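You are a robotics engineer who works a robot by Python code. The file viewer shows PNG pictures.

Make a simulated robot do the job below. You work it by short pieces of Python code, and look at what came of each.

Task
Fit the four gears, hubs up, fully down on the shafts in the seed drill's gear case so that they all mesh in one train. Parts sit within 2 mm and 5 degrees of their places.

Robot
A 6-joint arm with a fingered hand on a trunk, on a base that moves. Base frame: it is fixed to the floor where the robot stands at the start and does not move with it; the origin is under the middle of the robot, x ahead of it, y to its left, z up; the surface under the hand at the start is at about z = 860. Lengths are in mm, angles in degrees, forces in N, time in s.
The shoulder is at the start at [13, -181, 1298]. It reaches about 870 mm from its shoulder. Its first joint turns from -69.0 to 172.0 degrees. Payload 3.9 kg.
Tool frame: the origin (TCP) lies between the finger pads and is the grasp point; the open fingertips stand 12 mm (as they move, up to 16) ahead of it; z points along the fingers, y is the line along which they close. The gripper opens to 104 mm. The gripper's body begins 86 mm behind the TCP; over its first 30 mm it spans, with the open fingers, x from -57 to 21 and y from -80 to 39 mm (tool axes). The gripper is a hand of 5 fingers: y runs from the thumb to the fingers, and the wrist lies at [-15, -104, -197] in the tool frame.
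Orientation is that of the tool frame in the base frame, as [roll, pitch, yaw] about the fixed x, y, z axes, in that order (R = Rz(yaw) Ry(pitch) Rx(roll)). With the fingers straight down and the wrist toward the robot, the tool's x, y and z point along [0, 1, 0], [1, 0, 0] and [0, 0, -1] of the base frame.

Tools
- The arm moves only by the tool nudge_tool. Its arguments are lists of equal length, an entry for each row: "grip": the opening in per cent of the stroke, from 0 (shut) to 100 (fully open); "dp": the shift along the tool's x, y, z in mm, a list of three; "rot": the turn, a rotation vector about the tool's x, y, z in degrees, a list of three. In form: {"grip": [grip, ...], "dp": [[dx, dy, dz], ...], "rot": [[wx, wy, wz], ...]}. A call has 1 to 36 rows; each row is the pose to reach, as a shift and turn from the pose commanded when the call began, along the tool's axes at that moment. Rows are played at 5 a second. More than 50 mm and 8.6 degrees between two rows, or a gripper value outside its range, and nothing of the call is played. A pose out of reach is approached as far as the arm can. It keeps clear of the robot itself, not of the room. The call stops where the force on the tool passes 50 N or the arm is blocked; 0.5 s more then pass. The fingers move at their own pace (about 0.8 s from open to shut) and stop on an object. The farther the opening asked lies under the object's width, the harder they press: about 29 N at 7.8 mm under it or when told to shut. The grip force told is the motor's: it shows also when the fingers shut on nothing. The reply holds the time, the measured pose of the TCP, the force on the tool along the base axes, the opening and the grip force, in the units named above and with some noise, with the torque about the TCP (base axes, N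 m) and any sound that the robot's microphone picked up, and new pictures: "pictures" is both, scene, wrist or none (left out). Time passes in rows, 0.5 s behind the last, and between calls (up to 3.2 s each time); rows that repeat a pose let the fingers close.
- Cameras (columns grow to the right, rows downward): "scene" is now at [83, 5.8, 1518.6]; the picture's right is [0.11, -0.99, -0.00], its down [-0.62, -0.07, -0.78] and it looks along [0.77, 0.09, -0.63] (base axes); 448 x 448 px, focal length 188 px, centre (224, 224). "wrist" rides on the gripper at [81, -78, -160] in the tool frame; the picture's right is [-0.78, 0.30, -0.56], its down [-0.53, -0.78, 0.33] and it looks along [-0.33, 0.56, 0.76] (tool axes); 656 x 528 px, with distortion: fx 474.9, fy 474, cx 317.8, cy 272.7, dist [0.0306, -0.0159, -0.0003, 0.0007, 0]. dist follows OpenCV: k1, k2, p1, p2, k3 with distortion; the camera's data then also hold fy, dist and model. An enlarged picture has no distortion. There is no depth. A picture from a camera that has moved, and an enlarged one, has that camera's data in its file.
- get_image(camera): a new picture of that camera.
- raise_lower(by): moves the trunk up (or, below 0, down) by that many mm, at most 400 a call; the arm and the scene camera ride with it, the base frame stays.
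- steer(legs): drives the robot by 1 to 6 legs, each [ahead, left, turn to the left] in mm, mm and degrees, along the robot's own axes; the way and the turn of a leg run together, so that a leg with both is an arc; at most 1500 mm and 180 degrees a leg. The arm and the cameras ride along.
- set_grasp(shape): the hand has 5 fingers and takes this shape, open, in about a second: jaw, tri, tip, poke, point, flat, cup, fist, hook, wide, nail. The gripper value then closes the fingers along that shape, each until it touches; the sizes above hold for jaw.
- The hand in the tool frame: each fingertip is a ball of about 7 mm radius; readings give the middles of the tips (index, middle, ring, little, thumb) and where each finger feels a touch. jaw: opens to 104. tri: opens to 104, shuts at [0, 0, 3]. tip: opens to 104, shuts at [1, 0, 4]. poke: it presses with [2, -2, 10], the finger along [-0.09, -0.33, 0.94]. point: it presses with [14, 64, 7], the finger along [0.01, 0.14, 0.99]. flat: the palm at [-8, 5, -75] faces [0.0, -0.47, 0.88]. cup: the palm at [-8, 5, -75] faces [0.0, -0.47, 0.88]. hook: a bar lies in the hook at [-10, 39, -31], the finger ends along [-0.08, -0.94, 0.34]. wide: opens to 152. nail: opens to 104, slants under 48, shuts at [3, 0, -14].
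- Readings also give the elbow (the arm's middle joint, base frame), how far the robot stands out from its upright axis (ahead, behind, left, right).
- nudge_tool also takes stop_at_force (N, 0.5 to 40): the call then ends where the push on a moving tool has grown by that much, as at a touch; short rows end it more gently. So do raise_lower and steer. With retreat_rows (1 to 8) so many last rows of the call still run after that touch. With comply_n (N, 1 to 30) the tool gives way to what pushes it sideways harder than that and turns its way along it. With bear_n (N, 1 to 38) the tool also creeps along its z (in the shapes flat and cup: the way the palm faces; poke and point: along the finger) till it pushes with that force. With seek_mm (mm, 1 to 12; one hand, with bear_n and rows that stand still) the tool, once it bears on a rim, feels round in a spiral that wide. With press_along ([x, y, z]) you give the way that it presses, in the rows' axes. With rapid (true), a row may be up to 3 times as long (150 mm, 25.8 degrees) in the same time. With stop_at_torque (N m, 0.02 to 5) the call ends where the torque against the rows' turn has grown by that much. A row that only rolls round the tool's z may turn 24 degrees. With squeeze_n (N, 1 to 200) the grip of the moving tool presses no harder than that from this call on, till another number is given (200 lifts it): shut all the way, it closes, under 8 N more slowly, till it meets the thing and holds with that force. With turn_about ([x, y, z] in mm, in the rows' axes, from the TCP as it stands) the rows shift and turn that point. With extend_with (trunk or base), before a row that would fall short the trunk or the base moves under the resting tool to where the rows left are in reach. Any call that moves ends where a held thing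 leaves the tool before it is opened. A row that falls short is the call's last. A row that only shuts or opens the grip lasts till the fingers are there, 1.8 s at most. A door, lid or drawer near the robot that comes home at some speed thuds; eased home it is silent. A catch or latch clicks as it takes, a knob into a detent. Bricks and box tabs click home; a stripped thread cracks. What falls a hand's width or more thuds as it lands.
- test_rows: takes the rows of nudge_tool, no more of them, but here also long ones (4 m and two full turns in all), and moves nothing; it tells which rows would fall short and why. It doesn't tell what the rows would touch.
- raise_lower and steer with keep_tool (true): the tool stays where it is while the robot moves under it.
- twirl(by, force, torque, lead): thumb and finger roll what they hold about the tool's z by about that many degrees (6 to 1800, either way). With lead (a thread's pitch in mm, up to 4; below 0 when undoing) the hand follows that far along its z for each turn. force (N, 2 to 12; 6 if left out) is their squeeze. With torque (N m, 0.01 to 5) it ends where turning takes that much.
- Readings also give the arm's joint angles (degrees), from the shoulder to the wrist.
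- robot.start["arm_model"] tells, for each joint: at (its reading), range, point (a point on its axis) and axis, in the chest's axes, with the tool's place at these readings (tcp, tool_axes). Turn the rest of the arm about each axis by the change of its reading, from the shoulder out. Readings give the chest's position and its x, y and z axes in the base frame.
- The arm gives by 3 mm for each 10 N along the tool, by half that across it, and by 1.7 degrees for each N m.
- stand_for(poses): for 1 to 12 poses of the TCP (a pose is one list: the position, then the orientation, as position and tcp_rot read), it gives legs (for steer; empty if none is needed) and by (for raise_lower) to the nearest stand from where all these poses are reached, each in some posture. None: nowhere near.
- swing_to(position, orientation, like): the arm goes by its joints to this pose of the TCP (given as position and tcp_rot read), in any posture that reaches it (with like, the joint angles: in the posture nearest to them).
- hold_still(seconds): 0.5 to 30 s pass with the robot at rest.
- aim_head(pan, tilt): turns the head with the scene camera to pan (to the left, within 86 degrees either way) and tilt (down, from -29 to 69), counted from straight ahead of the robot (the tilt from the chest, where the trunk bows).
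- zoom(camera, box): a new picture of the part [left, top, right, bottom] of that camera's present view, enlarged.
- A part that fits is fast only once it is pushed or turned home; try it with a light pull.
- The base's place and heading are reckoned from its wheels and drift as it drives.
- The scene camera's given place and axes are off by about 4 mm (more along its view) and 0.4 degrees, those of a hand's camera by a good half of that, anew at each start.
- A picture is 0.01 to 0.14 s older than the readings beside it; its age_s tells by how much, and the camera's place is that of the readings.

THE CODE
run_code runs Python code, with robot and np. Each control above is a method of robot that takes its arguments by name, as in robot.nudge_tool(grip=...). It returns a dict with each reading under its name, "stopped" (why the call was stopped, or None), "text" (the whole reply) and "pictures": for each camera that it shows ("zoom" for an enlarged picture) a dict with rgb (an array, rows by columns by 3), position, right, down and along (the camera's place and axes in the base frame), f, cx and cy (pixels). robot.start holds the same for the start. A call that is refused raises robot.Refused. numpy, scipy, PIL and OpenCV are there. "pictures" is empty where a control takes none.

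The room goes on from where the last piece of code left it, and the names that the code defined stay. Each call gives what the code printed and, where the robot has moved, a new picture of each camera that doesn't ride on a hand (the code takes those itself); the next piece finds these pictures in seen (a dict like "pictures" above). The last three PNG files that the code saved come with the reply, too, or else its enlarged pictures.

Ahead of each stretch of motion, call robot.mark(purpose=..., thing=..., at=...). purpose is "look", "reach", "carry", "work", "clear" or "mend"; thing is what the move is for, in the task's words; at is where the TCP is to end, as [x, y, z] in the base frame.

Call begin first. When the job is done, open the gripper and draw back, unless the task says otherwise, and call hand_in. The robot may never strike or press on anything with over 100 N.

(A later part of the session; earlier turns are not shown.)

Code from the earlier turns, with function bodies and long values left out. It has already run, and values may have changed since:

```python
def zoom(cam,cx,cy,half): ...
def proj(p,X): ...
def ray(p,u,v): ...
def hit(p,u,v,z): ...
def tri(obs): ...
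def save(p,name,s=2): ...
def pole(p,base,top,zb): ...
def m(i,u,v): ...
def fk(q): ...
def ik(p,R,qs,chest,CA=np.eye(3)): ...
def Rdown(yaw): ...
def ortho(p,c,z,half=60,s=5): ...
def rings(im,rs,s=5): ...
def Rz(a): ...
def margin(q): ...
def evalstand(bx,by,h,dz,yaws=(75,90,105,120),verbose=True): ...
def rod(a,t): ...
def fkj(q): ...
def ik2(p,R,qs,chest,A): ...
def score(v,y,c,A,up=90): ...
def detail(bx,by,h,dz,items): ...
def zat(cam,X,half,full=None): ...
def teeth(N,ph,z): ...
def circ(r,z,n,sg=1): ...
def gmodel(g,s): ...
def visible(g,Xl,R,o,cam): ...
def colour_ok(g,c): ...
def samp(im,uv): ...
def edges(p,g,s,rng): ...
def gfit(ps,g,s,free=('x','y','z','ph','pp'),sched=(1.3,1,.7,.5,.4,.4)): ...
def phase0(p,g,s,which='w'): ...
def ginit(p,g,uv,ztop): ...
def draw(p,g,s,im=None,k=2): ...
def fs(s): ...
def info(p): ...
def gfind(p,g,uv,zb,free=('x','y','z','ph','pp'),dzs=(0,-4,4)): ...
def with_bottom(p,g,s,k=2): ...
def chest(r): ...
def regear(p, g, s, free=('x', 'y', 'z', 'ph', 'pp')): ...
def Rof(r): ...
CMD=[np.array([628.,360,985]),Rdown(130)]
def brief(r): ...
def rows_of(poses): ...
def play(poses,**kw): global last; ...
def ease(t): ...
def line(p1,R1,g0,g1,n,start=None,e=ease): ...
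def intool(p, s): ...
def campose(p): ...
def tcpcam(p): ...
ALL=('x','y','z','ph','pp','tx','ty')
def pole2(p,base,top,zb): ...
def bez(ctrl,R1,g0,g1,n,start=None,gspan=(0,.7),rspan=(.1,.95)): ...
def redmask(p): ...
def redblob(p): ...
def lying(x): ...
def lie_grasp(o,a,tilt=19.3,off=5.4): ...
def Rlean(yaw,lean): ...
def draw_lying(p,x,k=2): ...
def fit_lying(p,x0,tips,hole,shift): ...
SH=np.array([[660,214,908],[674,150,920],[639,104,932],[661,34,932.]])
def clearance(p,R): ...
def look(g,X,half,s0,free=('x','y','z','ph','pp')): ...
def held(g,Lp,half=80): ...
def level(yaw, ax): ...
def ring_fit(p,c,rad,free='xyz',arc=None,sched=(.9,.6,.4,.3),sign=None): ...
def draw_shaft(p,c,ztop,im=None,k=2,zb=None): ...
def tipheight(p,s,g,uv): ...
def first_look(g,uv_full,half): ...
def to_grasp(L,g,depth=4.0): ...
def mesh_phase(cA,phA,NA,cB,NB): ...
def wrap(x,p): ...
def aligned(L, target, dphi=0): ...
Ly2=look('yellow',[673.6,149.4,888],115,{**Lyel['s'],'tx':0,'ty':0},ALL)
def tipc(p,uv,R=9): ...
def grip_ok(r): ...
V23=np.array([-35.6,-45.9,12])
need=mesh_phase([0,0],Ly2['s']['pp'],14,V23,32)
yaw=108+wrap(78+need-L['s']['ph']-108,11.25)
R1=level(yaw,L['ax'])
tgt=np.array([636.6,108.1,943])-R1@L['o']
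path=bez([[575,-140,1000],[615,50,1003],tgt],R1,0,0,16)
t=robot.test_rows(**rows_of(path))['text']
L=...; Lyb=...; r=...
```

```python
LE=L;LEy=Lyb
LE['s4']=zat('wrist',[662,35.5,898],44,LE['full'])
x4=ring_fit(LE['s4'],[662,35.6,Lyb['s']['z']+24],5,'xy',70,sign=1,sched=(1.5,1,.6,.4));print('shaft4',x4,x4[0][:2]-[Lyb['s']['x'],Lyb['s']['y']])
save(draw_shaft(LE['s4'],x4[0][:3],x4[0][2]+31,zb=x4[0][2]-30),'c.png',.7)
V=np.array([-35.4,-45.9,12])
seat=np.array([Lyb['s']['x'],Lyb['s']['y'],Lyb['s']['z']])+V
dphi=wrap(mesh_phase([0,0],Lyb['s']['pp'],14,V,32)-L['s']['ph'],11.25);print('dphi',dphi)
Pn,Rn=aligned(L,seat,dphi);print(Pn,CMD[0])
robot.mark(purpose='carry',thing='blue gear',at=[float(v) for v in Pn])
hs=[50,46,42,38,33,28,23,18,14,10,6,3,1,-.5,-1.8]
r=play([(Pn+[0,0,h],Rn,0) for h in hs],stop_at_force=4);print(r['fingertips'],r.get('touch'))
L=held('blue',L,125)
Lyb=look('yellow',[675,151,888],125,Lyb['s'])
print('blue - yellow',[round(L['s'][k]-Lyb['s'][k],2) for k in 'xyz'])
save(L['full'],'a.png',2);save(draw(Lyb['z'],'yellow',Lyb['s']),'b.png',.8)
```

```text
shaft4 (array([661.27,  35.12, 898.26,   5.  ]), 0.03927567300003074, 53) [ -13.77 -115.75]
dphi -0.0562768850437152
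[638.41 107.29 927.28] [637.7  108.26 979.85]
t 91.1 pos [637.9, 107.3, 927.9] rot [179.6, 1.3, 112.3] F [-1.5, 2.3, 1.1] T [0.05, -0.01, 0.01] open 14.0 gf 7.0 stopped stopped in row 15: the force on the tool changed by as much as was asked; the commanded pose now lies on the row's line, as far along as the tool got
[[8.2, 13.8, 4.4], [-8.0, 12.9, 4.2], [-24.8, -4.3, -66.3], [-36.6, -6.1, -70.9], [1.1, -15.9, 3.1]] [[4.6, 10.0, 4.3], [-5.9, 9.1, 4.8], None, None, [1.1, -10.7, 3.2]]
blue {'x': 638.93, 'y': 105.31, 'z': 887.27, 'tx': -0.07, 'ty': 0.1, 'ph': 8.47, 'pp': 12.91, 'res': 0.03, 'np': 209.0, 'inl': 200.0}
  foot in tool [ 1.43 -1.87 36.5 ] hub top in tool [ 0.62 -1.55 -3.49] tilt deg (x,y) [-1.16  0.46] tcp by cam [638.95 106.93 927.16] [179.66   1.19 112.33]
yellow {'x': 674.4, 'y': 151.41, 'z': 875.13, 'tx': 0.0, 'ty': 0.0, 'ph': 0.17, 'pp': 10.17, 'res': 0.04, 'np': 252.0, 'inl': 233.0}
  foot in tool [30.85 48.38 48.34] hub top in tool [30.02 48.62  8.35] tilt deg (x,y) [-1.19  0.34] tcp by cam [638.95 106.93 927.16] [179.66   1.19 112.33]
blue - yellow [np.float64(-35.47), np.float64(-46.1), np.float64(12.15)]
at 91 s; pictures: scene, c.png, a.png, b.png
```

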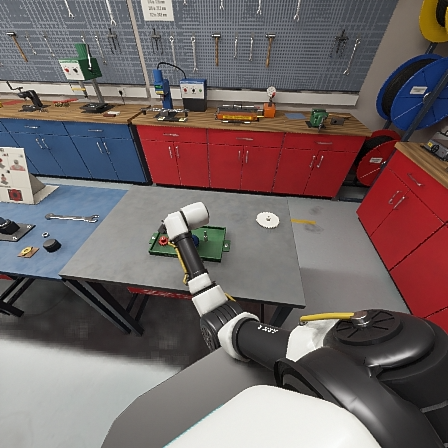

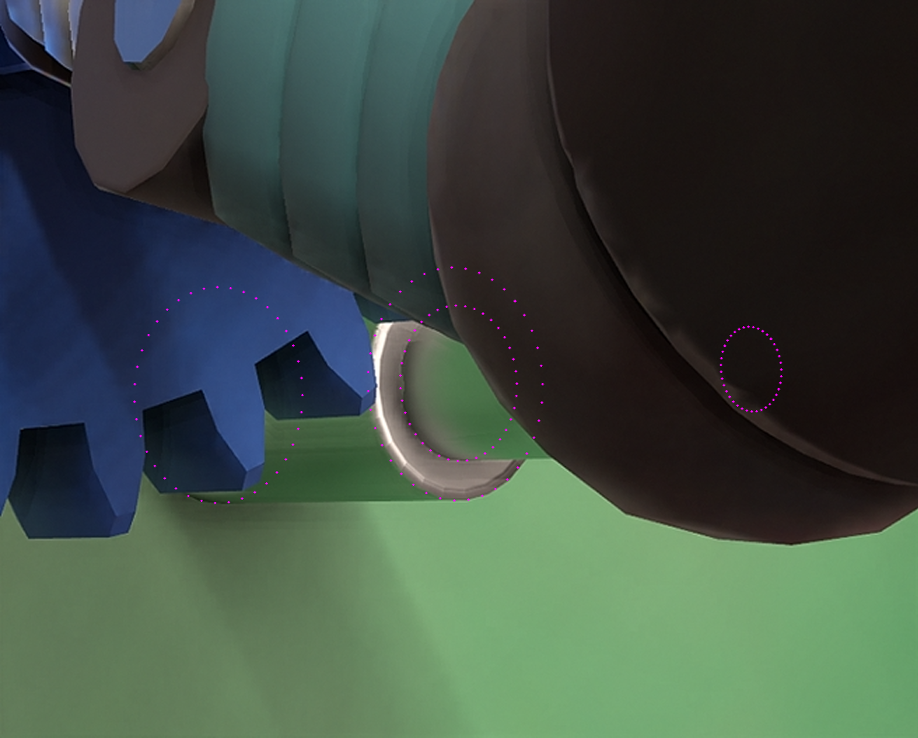

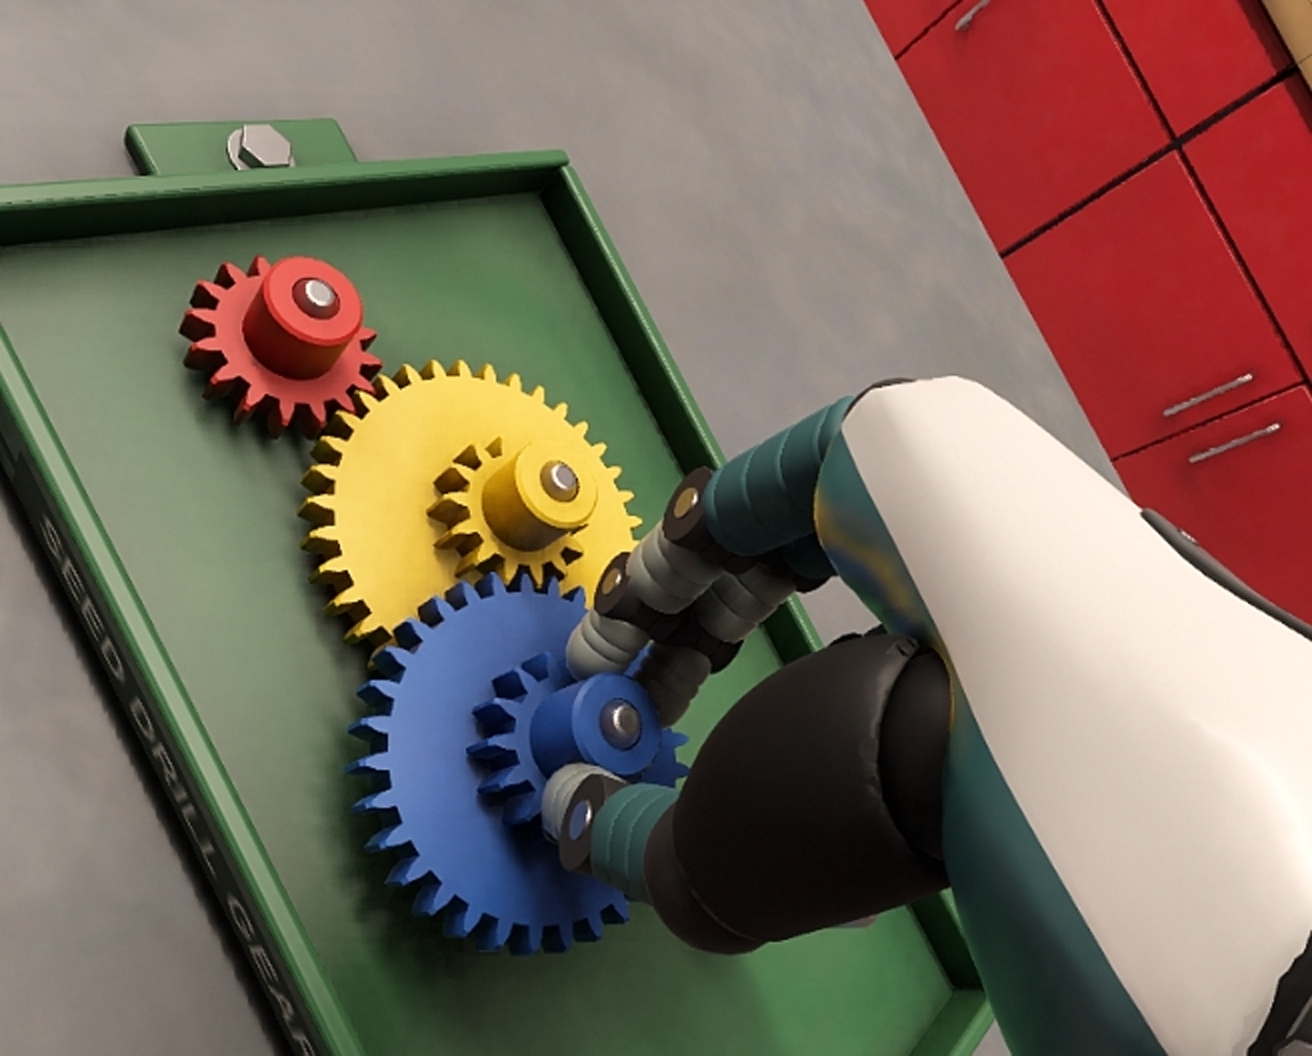

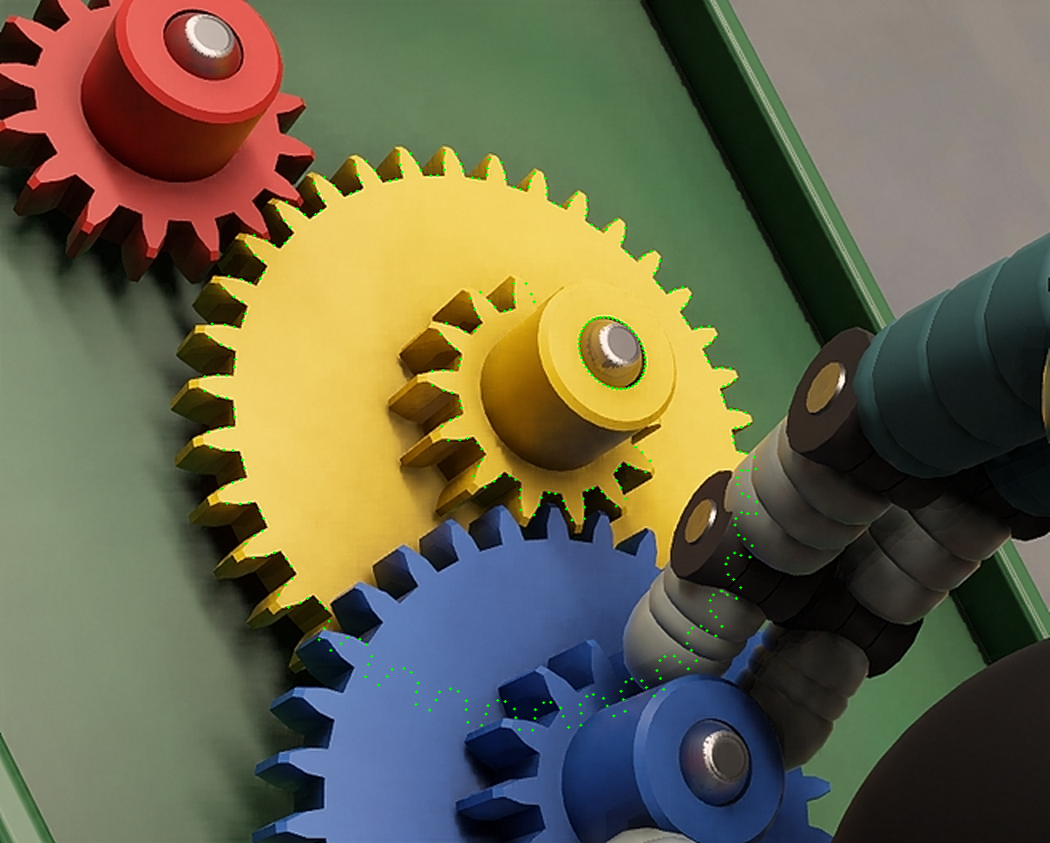

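```python
Lblue=L
CMD[0],CMD[1]=Pn+[0,0,.3],Rn
P0=CMD[0].copy();R1=CMD[1].copy()
robot.mark(purpose='clear',thing='blue gear',at=[float(v) for v in P0+[0,-3,36]])
r=play([(P0+[0,0,.5],R1,46),(P0+[0,0,8],R1,50),(P0+[0,0,23],R1,52),(P0+[0,-3,36],Rdown(110),52)]);print(r['fingertips'])
Lb2=look('blue',[639,105.3,900],115,{**Lblue['s'],'tx':0,'ty':0},ALL)
Ly3=look('yellow',[675,151,888],110,Lyb['s'])
Lb2['s4']=zat('wrist',[661.5,35.5,905],50,Lb2['full'])
save(Lb2['full'],'b.png',1.6)
tgt=np.array([770,-270.5,940.])
robot.mark(purpose='reach',thing='white gear',at=[float(v) for v in tgt])
path=bez([[660,50,975],[755,-235,970],tgt],Rdown(88),52,52,14)
t=robot.test_rows(**rows_of(path))['text'];print(t)
if t.startswith('every row'):
    r=play(path);print(r['fingertips'],r['joint angles'])
    f=robot.get_image(camera='wrist')['pictures']['wrist'];save(f,'a.png',2)
```

```text
t 93.4 pos [638.3, 102.4, 963.9] rot [-179.9, -0.1, 109.9] F [0.2, 0.0, -0.4] T [0.0, -0.01, -0.02] open 54.0 gf 0.0 stopped None
[[8.9, 33.8, 3.6], [-8.4, 34.1, 4.1], [-25.5, -7.2, -54.9], [-37.7, -9.4, -62.2], [0.1, -34.3, 2.6]]
blue {'x': 639.04, 'y': 105.92, 'z': 886.97, 'tx': -0.08, 'ty': 0.06, 'ph': 7.34, 'pp': 11.65, 'res': 0.03, 'np': 264.0, 'inl': 256.0}
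  foot in tool [ 4.66  0.25 72.53] hub top in tool [ 4.86  0.27 32.53] tilt deg (x,y) [0.29 0.04] tcp by cam [638.91 102.81 962.9 ] [-179.95   -0.24  109.91]
yellow {'x': 674.7, 'y': 152.02, 'z': 874.98, 'tx': 0.0, 'ty': 0.0, 'ph': 0.16, 'pp': 10.22, 'res': 0.04, 'np': 268.0, 'inl': 254.0}
  foot in tool [35.81 49.49 84.62] hub top in tool [35.98 49.45 44.62] tilt deg (x,y) [ 0.24 -0.05] tcp by cam [638.91 102.81 962.9 ] [-179.95   -0.24  109.91]
every row is in reach
fingertips at the last pose, as now bent (base frame): [[804.0, -263.0, 937.0], [803.0, -280.0, 937.0], [761.0, -296.0, 996.0], [759.0, -308.0, 1003.0], [734.0, -270.0, 938.0]]
t 96.9 pos [768.3, -271.5, 940.6] rot [-179.8, 0.1, 88.1] F [0.5, -0.1, 0.6] T [0.0, 0.0, -0.01] open 54.0 gf 0.1 stopped None
[[8.9, 33.8, 3.6], [-8.4, 34.1, 4.1], [-25.5, -7.2, -54.9], [-37.7, -9.4, -62.2], [0.1, -34.3, 2.6]] [34.5, 35.2, 0.0, 65.7, 22.5, -67.0, 11.0]
at 97 s; pictures: scene, b.png, a.png
```

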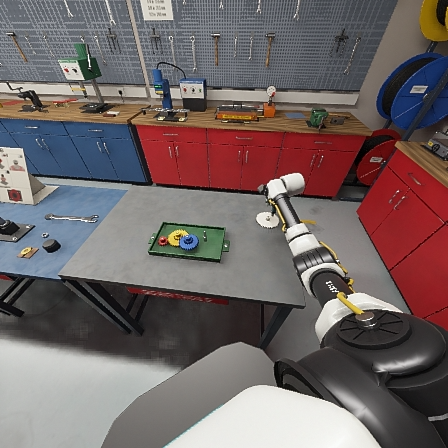

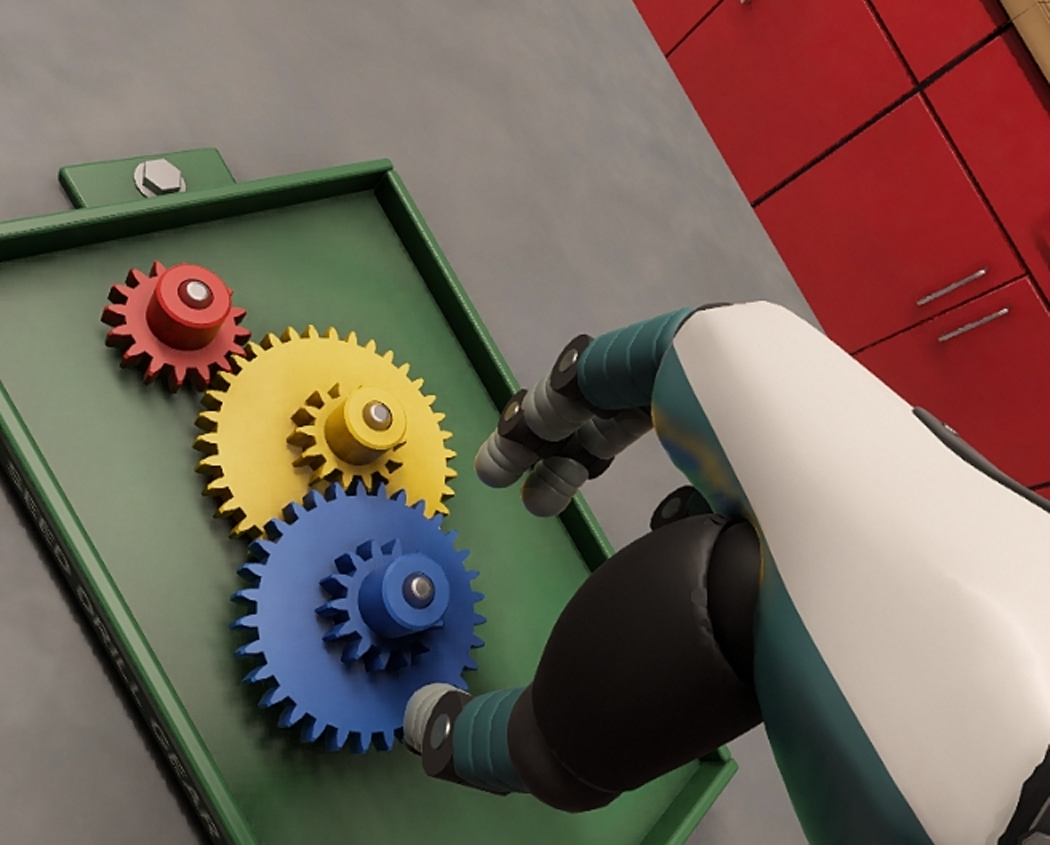

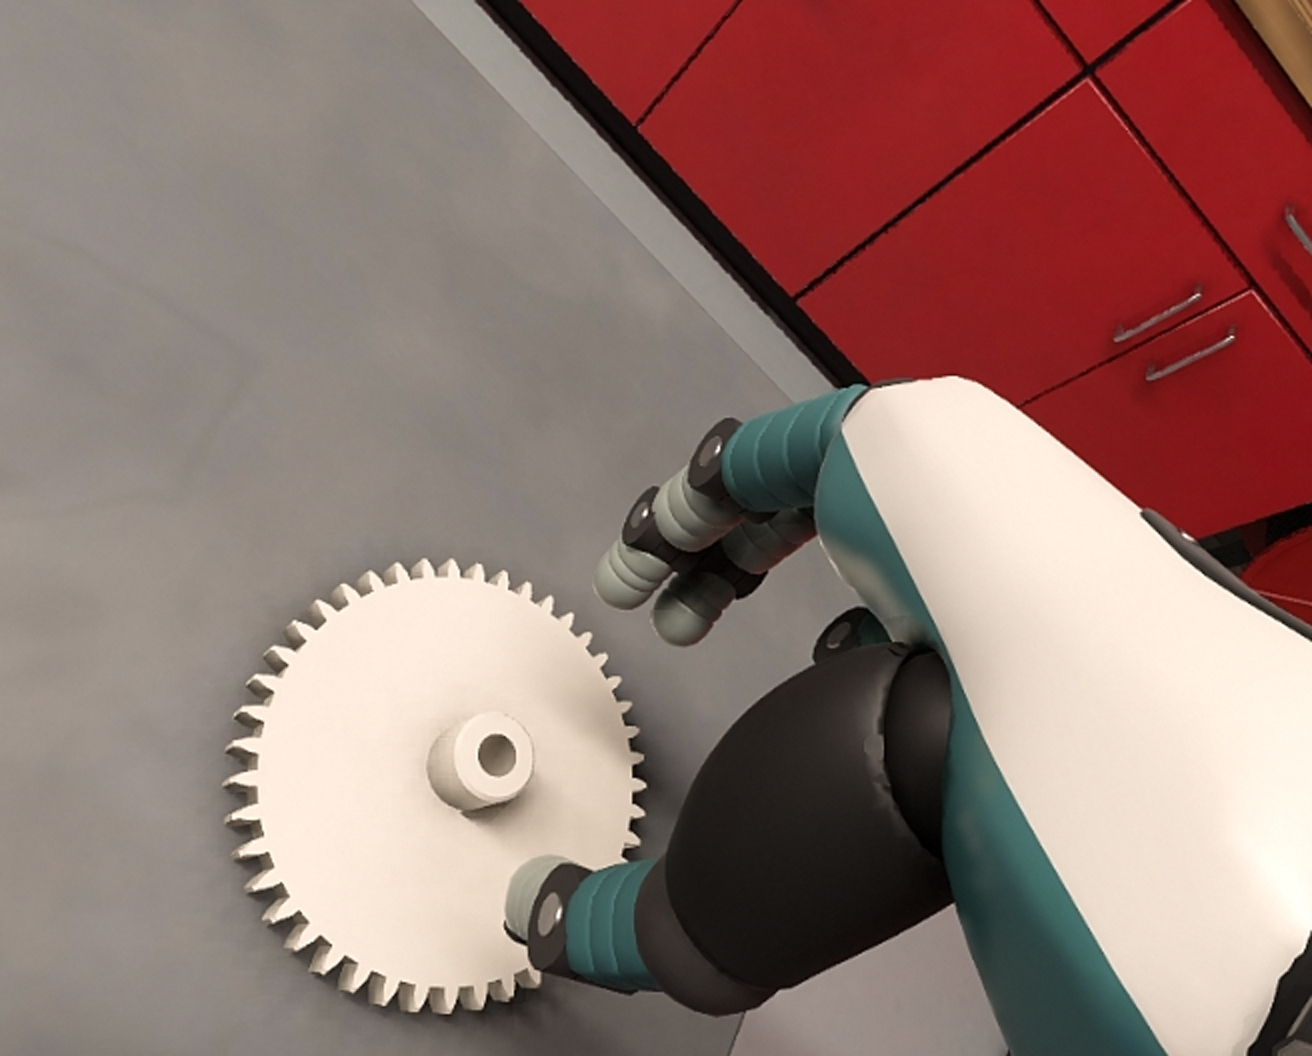

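```python
L=first_look('white',(248.5,377),125)
save(draw(L['z'],'white',L['s']),'b.png',.6)
S17={'full':robot.get_image(camera='scene')['pictures']['scene']}
S17['case']=zat('scene',[660,110,890],30,S17['full']);save(S17['case'],'c.png',2)
tgt=to_grasp(L,'white',2.6);print(tgt)
robot.mark(purpose='reach',thing='white gear',at=[float(v) for v in tgt])
r=play(line(tgt,CMD[1],52,46,6));print(r['fingertips'])
L=look('white',[L['s']['x'],L['s']['y'],866],150,L['s'])
save(draw(L['z'],'white',L['s']),'a.png',.7)
```

```text
white {'x': 770.08, 'y': -273.31, 'z': 856.96, 'tx': 0.0, 'ty': 0.0, 'ph': 3.05, 'pp': 0.0, 'res': 0.04, 'np': 283.0, 'inl': 276.0}
  foot in tool [ 2.02  0.74 79.28] hub top in tool [ 2.04  0.63 51.28] tilt deg (x,y) [ 0.05 -0.22] tcp by cam [ 768.66 -273.25  939.64] [-179.78   -0.05   88.14]
[ 771.   -268.49  886.12]
t 98.6 pos [768.6, -269.7, 885.2] rot [-179.7, -0.1, 88.2] F [0.4, -0.1, -1.3] T [0.0, 0.03, 0.03] open 48.1 gf 0.0 stopped None
[[9.5, 30.9, 3.6], [-8.9, 30.7, 4.0], [-25.5, -7.2, -54.9], [-37.7, -9.4, -62.2], [-0.2, -31.9, 2.6]]
white {'x': 770.97, 'y': -273.22, 'z': 857.21, 'tx': 0.0, 'ty': 0.0, 'ph': 2.94, 'pp': 0.0, 'res': 0.03, 'np': 170.0, 'inl': 164.0}
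  foot in tool [-0.69 -1.06 24.81] hub top in tool [-0.63 -1.13 -3.19] tilt deg (x,y) [ 0.13 -0.15] tcp by cam [ 771.19 -270.5   885.42] [-179.85   -0.13   88.09]
at 99 s; pictures: scene, b.png, c.png, a.png
```

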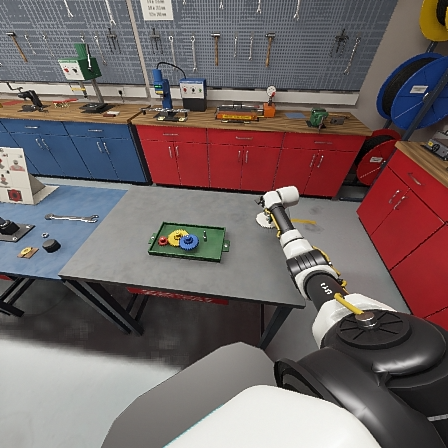

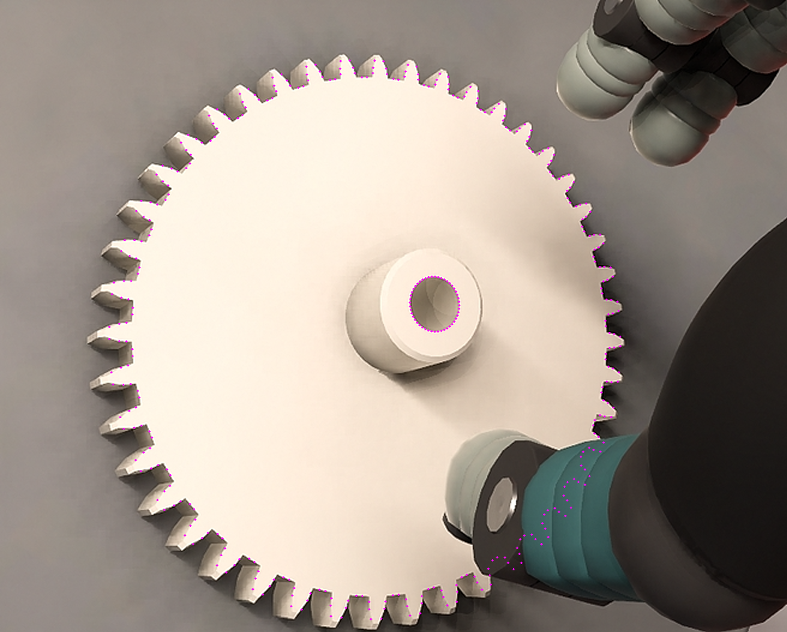

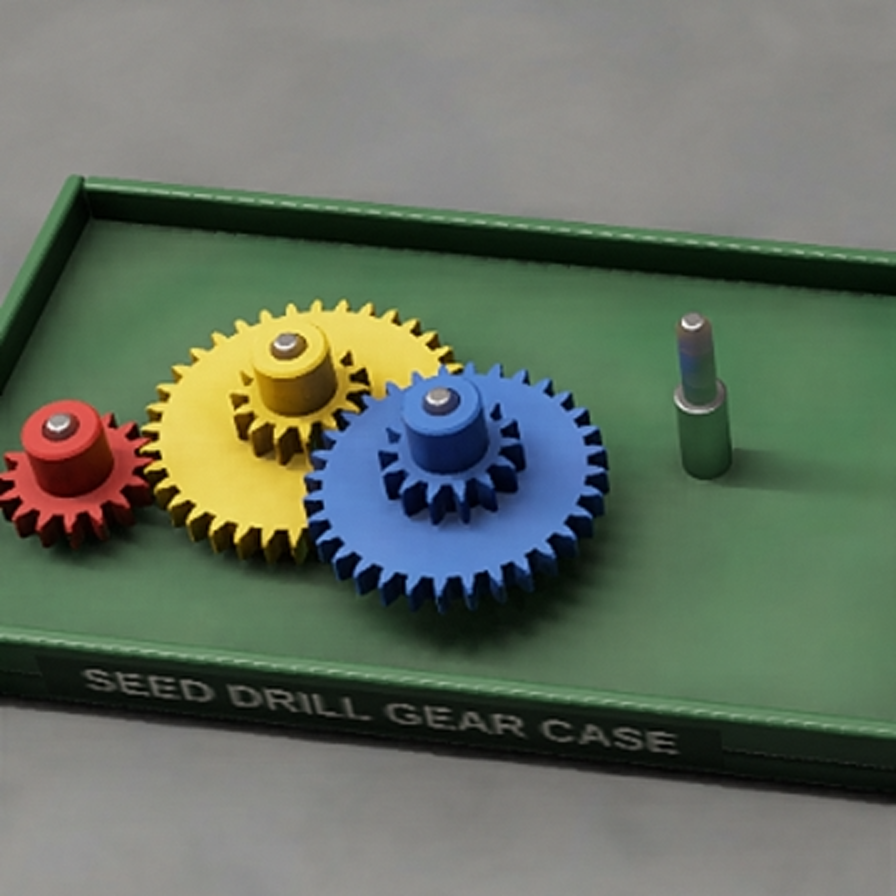

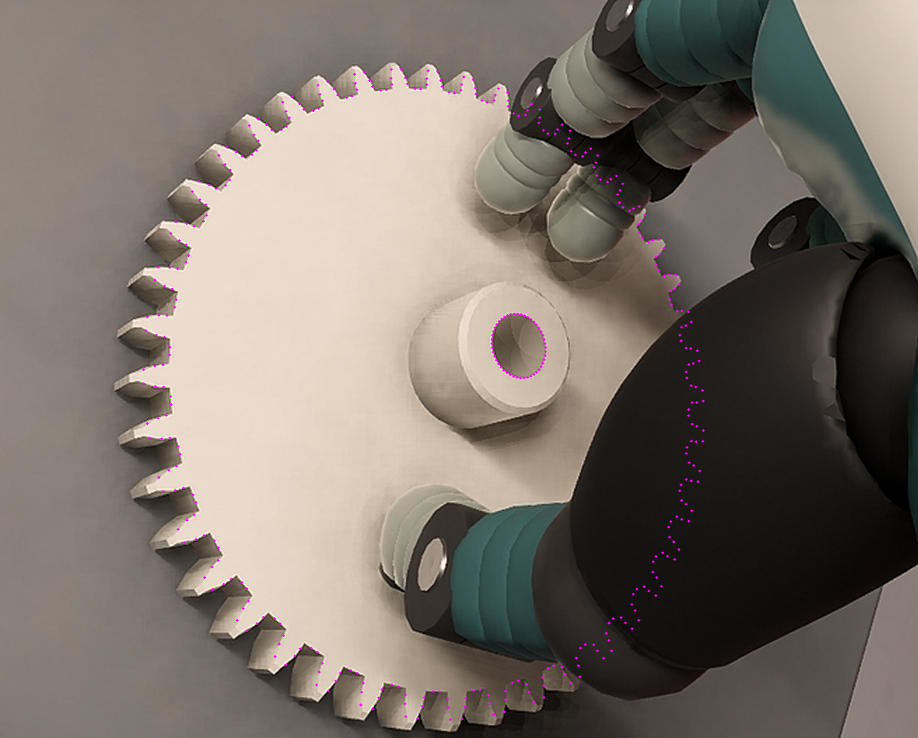

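```python
tgt=CMD[0]+CMD[1]@np.array([-.8,-.6,0])
robot.mark(purpose='reach',thing='white gear',at=[float(v) for v in tgt])
r=play([(tgt,CMD[1],46)]+[(tgt,CMD[1],0)]*5,squeeze_n=7);print(r['fingertips'],r.get('touch'))
L=held('white',L,150)
if grip_ok(r) and np.abs(np.degrees(L['ax'][:2])).max()<3:
    tgt=CMD[0]+np.array([0,0,25.])
    robot.mark(purpose='carry',thing='white gear',at=[float(v) for v in tgt])
    r=play(line(tgt,CMD[1],0,0,5));print(r['fingertips'],r.get('touch'))
    L=held('white',L,150)
save(draw(L['z'],'white',L['s']),'a.png',.8)
```

```text
t 101.3 pos [770.2, -270.5, 885.2] rot [-179.7, -0.1, 88.2] F [-0.6, -0.4, 0.1] T [-0.02, 0.02, 0.0] open 14.1 gf 5.8 stopped None
[[8.8, 13.0, 4.1], [-9.7, 13.1, 4.5], [-24.9, -7.6, -62.9], [-36.2, -7.3, -69.1], [0.1, -17.1, 2.6]] [[6.6, 8.2, 3.7], [-6.7, 7.7, 4.1], None, None, [0.9, -10.8, 3.4]]
white {'x': 768.32, 'y': -272.45, 'z': 857.37, 'tx': 0.02, 'ty': 0.06, 'ph': 1.93, 'pp': 0.03, 'res': 0.04, 'np': 198.0, 'inl': 192.0}
  foot in tool [ 0.01 -2.06 24.32] hub top in tool [ 0.09 -2.12 -3.68] tilt deg (x,y) [ 0.17 -0.11] tcp by cam [ 769.54 -270.48  885.09] [-179.82   -0.19   88.11]
t 102.9 pos [770.9, -269.2, 910.7] rot [-179.7, -0.1, 88.2] F [0.5, -0.2, -2.1] T [0.0, -0.01, 0.02] open 14.9 gf 6.9 stopped None
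[[8.8, 13.0, 4.1], [-9.7, 13.1, 4.5], [-25.0, -3.8, -65.9], [-37.2, -6.6, -70.3], [0.1, -17.1, 2.6]] [[6.2, 8.6, 3.7], [-6.3, 8.7, 4.0], None, None, [1.2, -11.7, 3.0]]
white {'x': 769.78, 'y': -271.59, 'z': 881.85, 'tx': 1.56, 'ty': -0.24, 'ph': 0.24, 'pp': 0.0, 'res': 0.03, 'np': 209.0, 'inl': 203.0}
  foot in tool [ 0.71 -1.84 24.32] hub top in tool [ 0.   -2.03 -3.67] tilt deg (x,y) [-1.45 -0.38] tcp by cam [ 770.76 -270.29  909.57] [-179.8    -0.12   88.03]
at 103 s; pictures: scene, a.png
```

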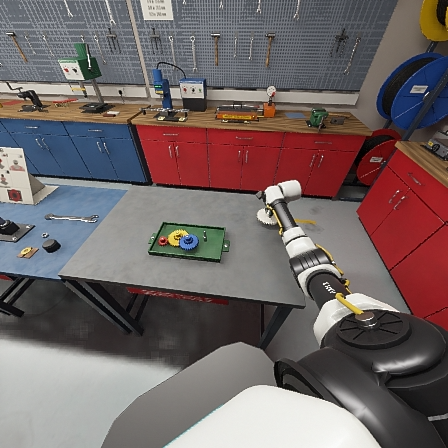

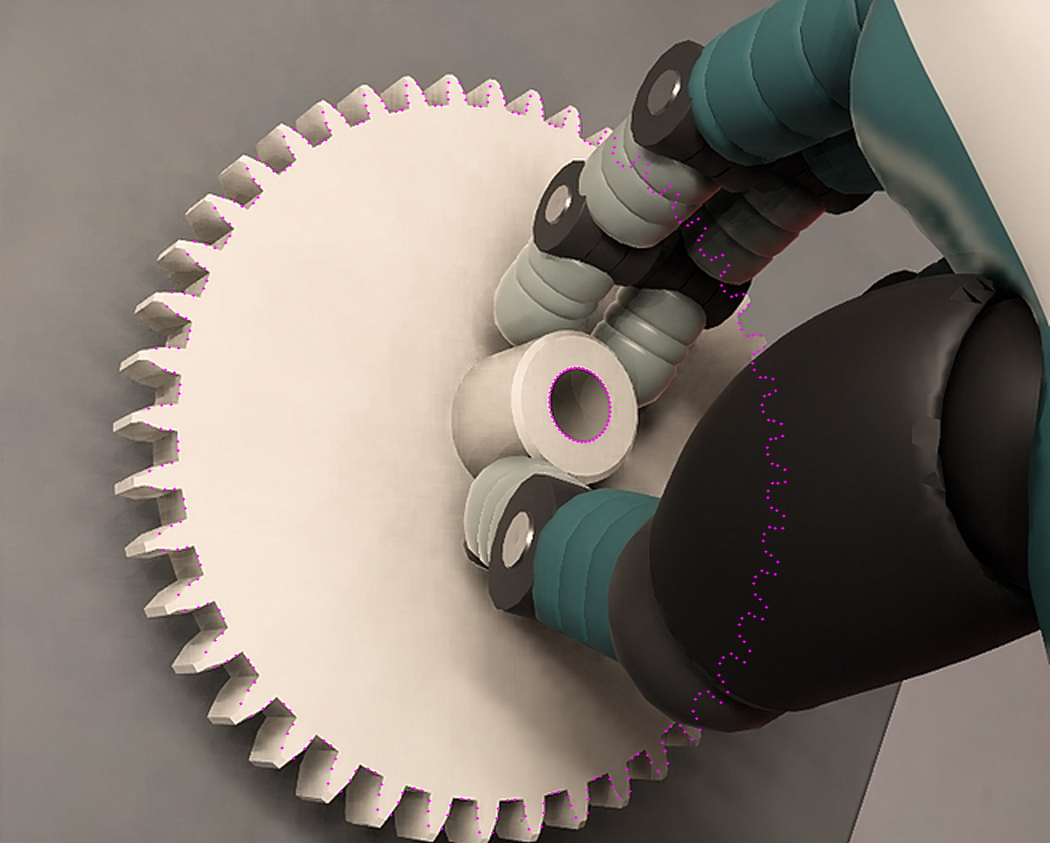

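```python
V34=np.array([22.3,-69.6,12]);PW=360/44
need=mesh_phase([0,0],Lb2['s']['pp'],14,V34,44);print('need',need)
yaw=100+wrap(88+need-L['s']['ph']-100,PW);print('yaw',yaw)
blue_cmd=Pn+Rn@Lblue['o'];print('blue seat by command',blue_cmd)
R1=level(yaw,L['ax']);tgt=np.r_[blue_cmd[:2]+V34[:2],944]-R1@L['o']
robot.mark(purpose='carry',thing='white gear',at=[float(v) for v in tgt])
path=bez([[765,-255,985],[690,-30,990],tgt],R1,0,0,17)
for p_,R_,g in path:
    foot=p_+R_@L['o'];print(foot.round(),[round(np.linalg.norm(foot[:2]-s_[:2])) for s_ in SH[2:]],end=' ; ')
t=robot.test_rows(**rows_of(path))['text'];print(t)
if t.startswith('every row'):
    r=play(path);print(r['fingertips'],r.get('touch'))
    L=held('white',L,150)
    Lbw=look('blue',[639,106,900],110,{**Lb2['s'],'tx':0,'ty':0})
    save(L['full'],'a.png',2);save(draw(Lbw['z'],'blue',Lbw['s']),'b.png',.8)
```

```text
need 3.3471993080186646
yaw 99.29130957532242
blue seat by command [636.73 107.29 890.74]
[ 768. -268.  890.] [394, 320] ; [ 767. -264.  899.] [389, 316] ; [ 764. -254.  911.] [380, 306] ; [ 758. -239.  922.] [363, 290] ; [ 751. -218.  932.] [341, 268] ; [ 743. -194.  940.] [316, 242] ; [ 734. -167.  946.] [287, 214] ; [ 724. -139.  951.] [258, 184] ; [ 714. -110.  954.] [227, 154] ; [704. -82. 955.] [197, 123] ; [694. -55. 955.] [168, 94] ; [685. -29. 954.] [141, 68] ; [677.  -7. 952.] [117, 44] ; [670.  12. 950.] [97, 24] ; [664.  26. 947.] [82, 9] ; [660.  35. 945.] [73, 1] ; [659.  38. 944.] [69, 4] ; every row is in reach
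fingertips at the last pose, as now bent (base frame): [[672.0, 48.0, 964.0], [675.0, 30.0, 964.0], [661.0, 14.0, 1035.0], [661.0, 2.0, 1039.0], [644.0, 35.0, 965.0]]
t 106.6 pos [660.2, 37.6, 969.7] rot [-179.6, 1.4, 99.2] F [-0.2, -0.2, -2.3] T [0.0, -0.02, 0.0] open 14.9 gf 6.8 stopped None
[[8.8, 13.0, 4.1], [-9.7, 13.1, 4.5], [-25.0, -3.8, -65.9], [-37.2, -6.6, -70.3], [0.1, -17.1, 2.6]] [[6.5, 9.7, 4.2], [-6.1, 7.1, 3.9], None, None, [-0.4, -11.2, 2.9]]
white {'x': 659.67, 'y': 36.53, 'z': 940.41, 'tx': 0.12, 'ty': 0.28, 'ph': 2.9, 'pp': 0.0, 'res': 0.03, 'np': 217.0, 'inl': 208.0}
  foot in tool [ 0.77 -1.85 24.46] hub top in tool [ 0.08 -1.92 -3.53] tilt deg (x,y) [-1.42 -0.15] tcp by cam [660.4   38.6  968.23] [-179.59    1.25   99.19]
blue {'x': 638.18, 'y': 106.51, 'z': 886.57, 'tx': 0.0, 'ty': 0.0, 'ph': 7.44, 'pp': 11.82, 'res': 0.03, 'np': 266.0, 'inl': 252.0}
  foot in tool [ 74.44 -11.52  76.77] hub top in tool [ 73.57 -11.81  36.79] tilt deg (x,y) [-1.25 -0.41] tcp by cam [660.4   38.6  968.23] [-179.59    1.25   99.19]
at 107 s; pictures: scene, a.png, b.png
```

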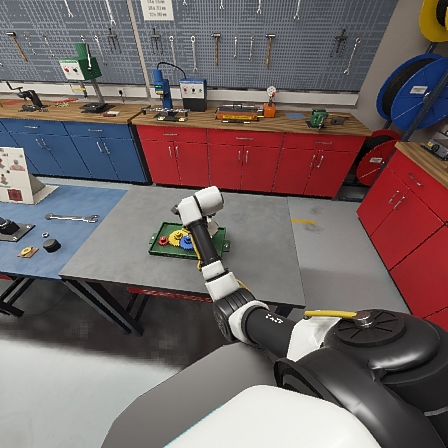

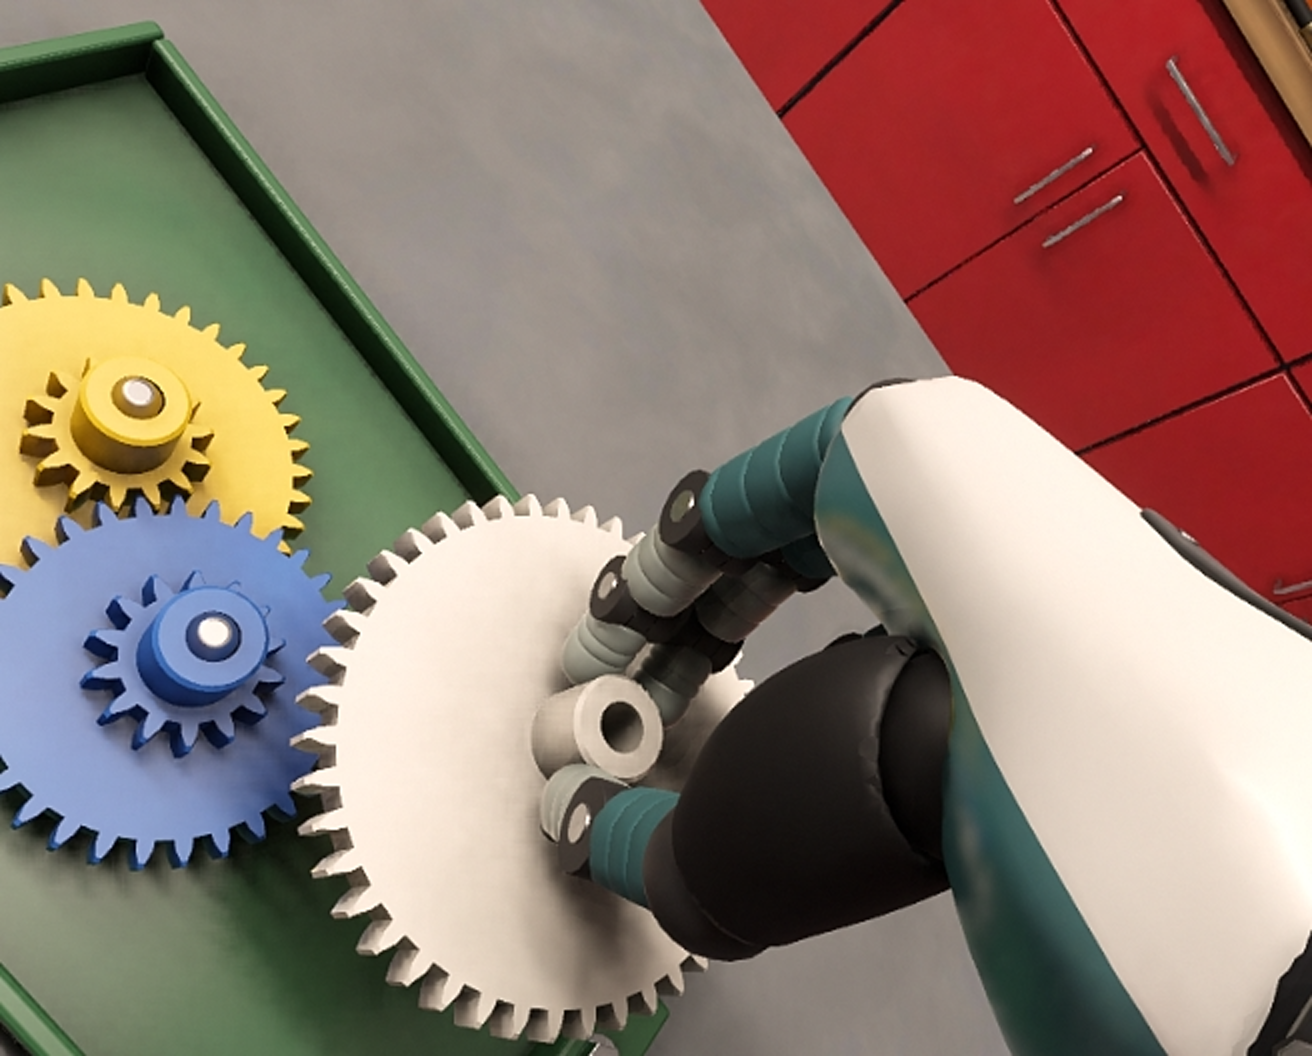

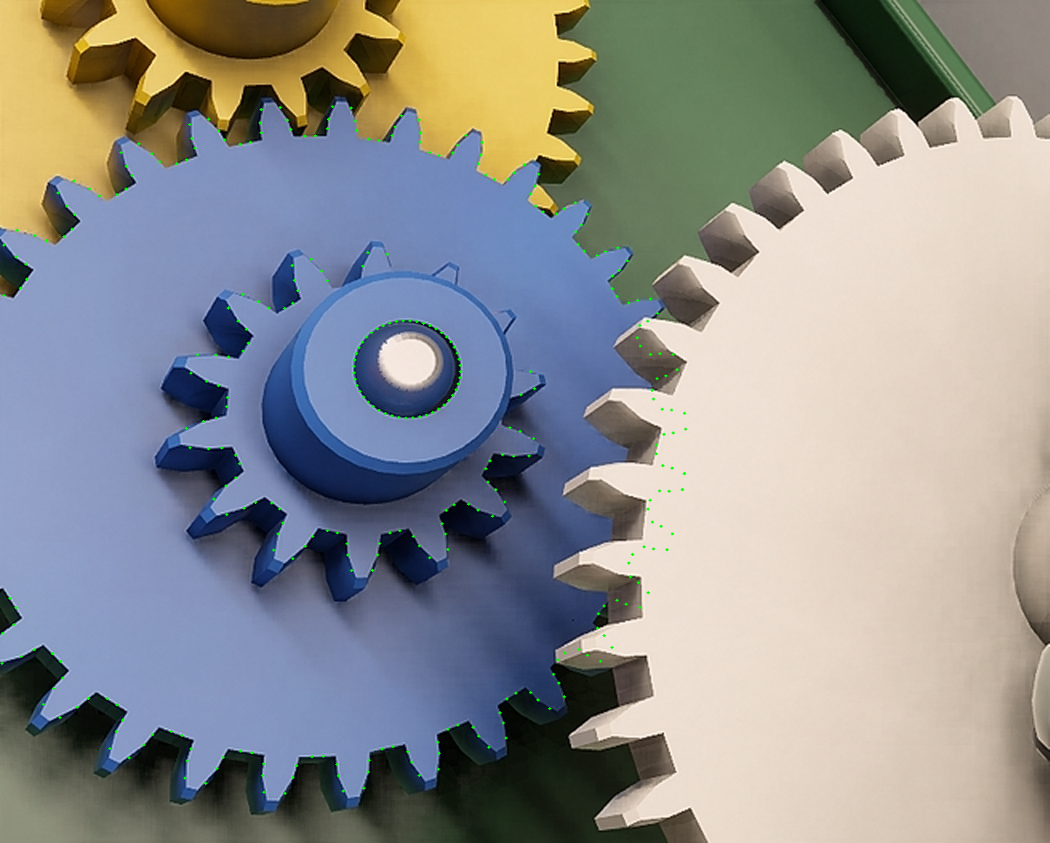

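```python
LF=L;LFb=Lbw
seat=np.array([Lbw['s']['x']-.6,Lbw['s']['y'],Lbw['s']['z']])+V34
dphi=wrap(mesh_phase([0,0],Lbw['s']['pp'],14,V34,44)-L['s']['ph'],PW);print('dphi',dphi)
Pn,Rn=aligned(L,seat,dphi);print(Pn,CMD[0])
robot.mark(purpose='carry',thing='white gear',at=[float(v) for v in Pn])
r=play([(Pn+[0,0,h],Rn,0) for h in (38,34,30,26,21,16,12)],stop_at_force=4);print(r['fingertips'],r.get('touch'))
L=held('white',L,150)
Lbw=look('blue',[639,106,900],125,Lbw['s'])
dv=np.array([L['s'][k]-Lbw['s'][k] for k in 'xyz']);print('white - blue',dv)
dphi=wrap(mesh_phase([0,0],Lbw['s']['pp'],14,dv,44)-L['s']['ph'],PW);print('phase error',dphi)
save(L['full'],'a.png',2)
```

```text
dphi 0.38991345356665086
[661.11  38.37 926.49] [661.02  37.92 968.32]
t 108.5 pos [662.0, 39.4, 937.9] rot [-179.9, 1.9, 99.7] F [-0.4, -0.2, -0.8] T [0.05, -0.04, -0.03] open 15.1 gf 6.8 stopped None
[[8.2, 13.1, 3.9], [-7.6, 11.8, 2.5], [-25.0, -3.8, -65.9], [-37.2, -6.6, -70.3], [0.1, -17.1, 2.6]] [[5.4, 7.1, 4.3], [-7.2, 7.7, 2.2], None, None, [0.2, -10.8, 2.7]]
white {'x': 660.49, 'y': 35.29, 'z': 907.67, 'tx': -0.55, 'ty': -0.22, 'ph': 3.64, 'pp': 0.53, 'res': 0.03, 'np': 202.0, 'inl': 195.0}
  foot in tool [ 0.65 -2.44 24.34] hub top in tool [ 0.06 -2.54 -3.65] tilt deg (x,y) [-1.21 -0.21] tcp by cam [661.56  37.82 935.35] [-179.91    1.79   99.72]
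blue {'x': 638.46, 'y': 104.74, 'z': 885.51, 'tx': 0.0, 'ty': 0.0, 'ph': 7.45, 'pp': 11.83, 'res': 0.02, 'np': 230.0, 'inl': 221.0}
  foot in tool [ 73.48 -12.4   44.25] hub top in tool [ 72.24 -12.46   4.27] tilt deg (x,y) [-1.79 -0.09] tcp by cam [661.56  37.82 935.35] [-179.91    1.79   99.72]
white - blue [ 22.03 -69.46  22.15]
phase error -0.5709729060445974
at 109 s; pictures: scene, a.png
```

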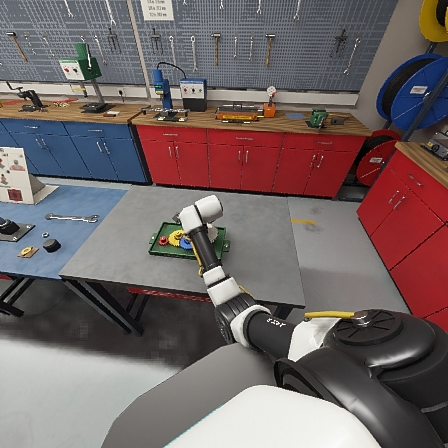

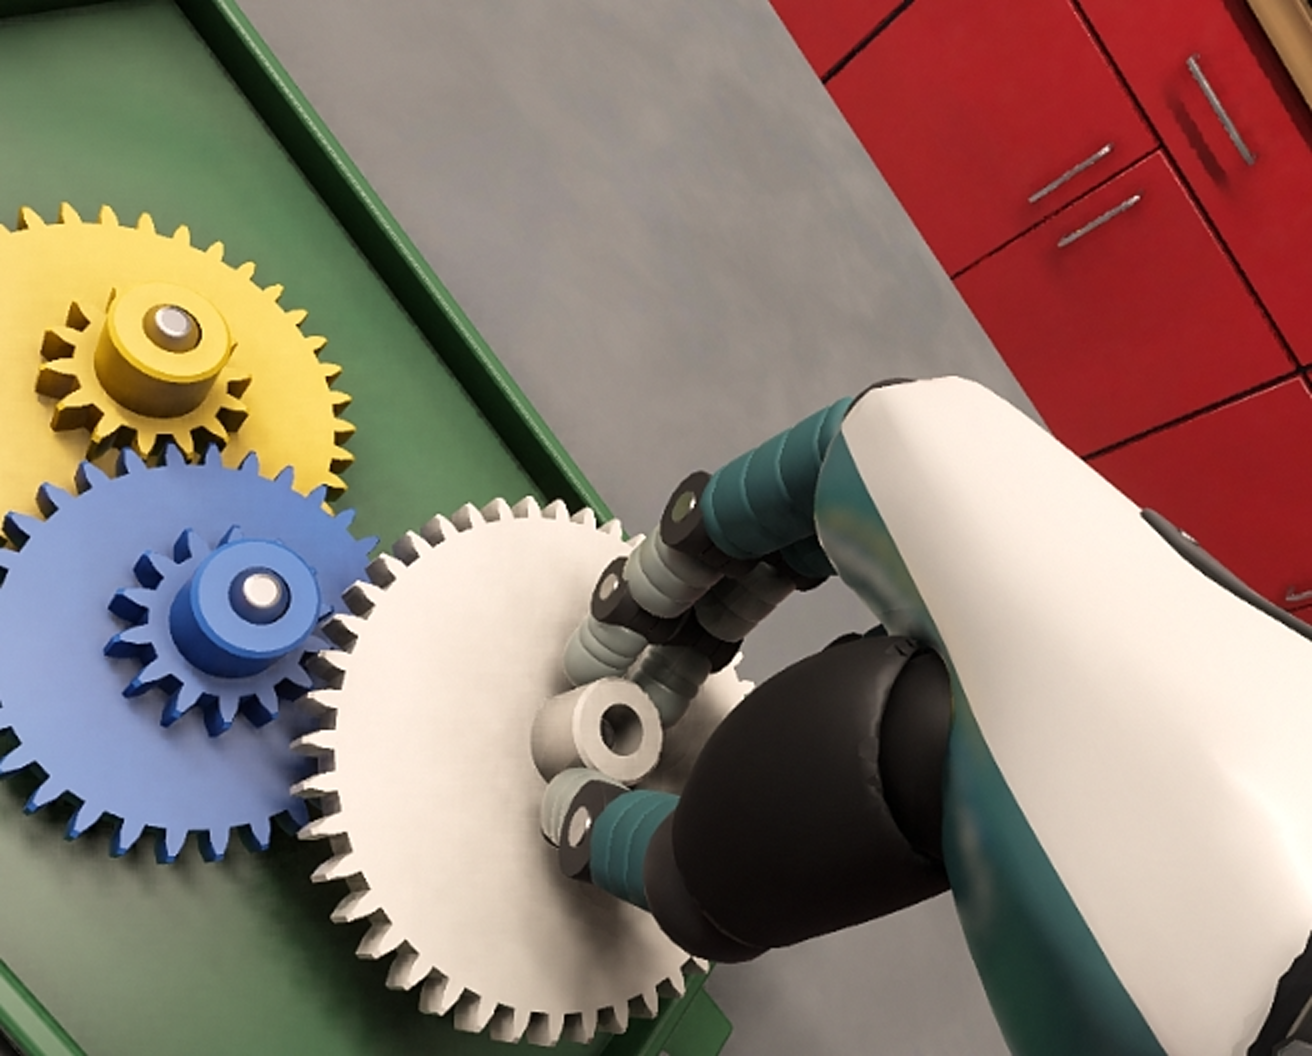

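```python
R2=Rz(-.55)@CMD[1];P2=CMD[0].copy();rest=dv[2]-12
robot.mark(purpose='carry',thing='white gear',at=[float(v) for v in P2-[0,0,rest]])
r=play([(P2-[0,0,h],R2,0) for h in (0.2,2,5,8,10,11.3,12.5)],stop_at_force=4);print(r['fingertips'],r.get('touch'))
L=held('white',L,150)
Lbw=look('blue',[639,106,900],125,Lbw['s'])
dv=np.array([L['s'][k]-Lbw['s'][k] for k in 'xyz']);print('white - blue',dv)
print('phase error',wrap(mesh_phase([0,0],Lbw['s']['pp'],14,dv,44)-L['s']['ph'],PW))
save(L['full'],'a.png',2)
```

```text
t 110.2 pos [660.8, 38.8, 927.2] rot [-179.8, 1.9, 99.3] F [0.6, -1.4, 1.2] T [-0.03, -0.01, 0.04] open 15.5 gf 7.4 stopped None
[[8.2, 13.1, 3.9], [-7.6, 11.8, 2.5], [-25.0, -3.8, -65.9], [-37.2, -6.6, -70.3], [0.1, -17.1, 2.6]] [[5.8, 8.6, 3.7], [-6.1, 8.1, 3.5], None, None, [0.3, -10.7, 3.2]]
white {'x': 659.69, 'y': 35.86, 'z': 899.79, 'tx': -0.47, 'ty': -0.08, 'ph': 2.18, 'pp': 0.0, 'res': 0.04, 'np': 207.0, 'inl': 199.0}
  foot in tool [ 0.87 -2.15 24.1 ] hub top in tool [ 0.22 -2.29 -3.89] tilt deg (x,y) [-1.33 -0.28] tcp by cam [660.62  38.14 927.23] [-179.72    1.81   99.19]
blue {'x': 638.25, 'y': 105.38, 'z': 887.36, 'tx': 0.0, 'ty': 0.0, 'ph': 7.48, 'pp': 11.85, 'res': 0.04, 'np': 247.0, 'inl': 233.0}
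  foot in tool [ 73.27 -12.16  34.3 ] hub top in tool [ 72.   -12.35  -5.68] tilt deg (x,y) [-1.81 -0.28] tcp by cam [660.62  38.14 927.23] [-179.72    1.81   99.19]
white - blue [ 21.44 -69.51  12.43]
phase error 0.28405429802734705
at 110 s; pictures: scene, a.png
```

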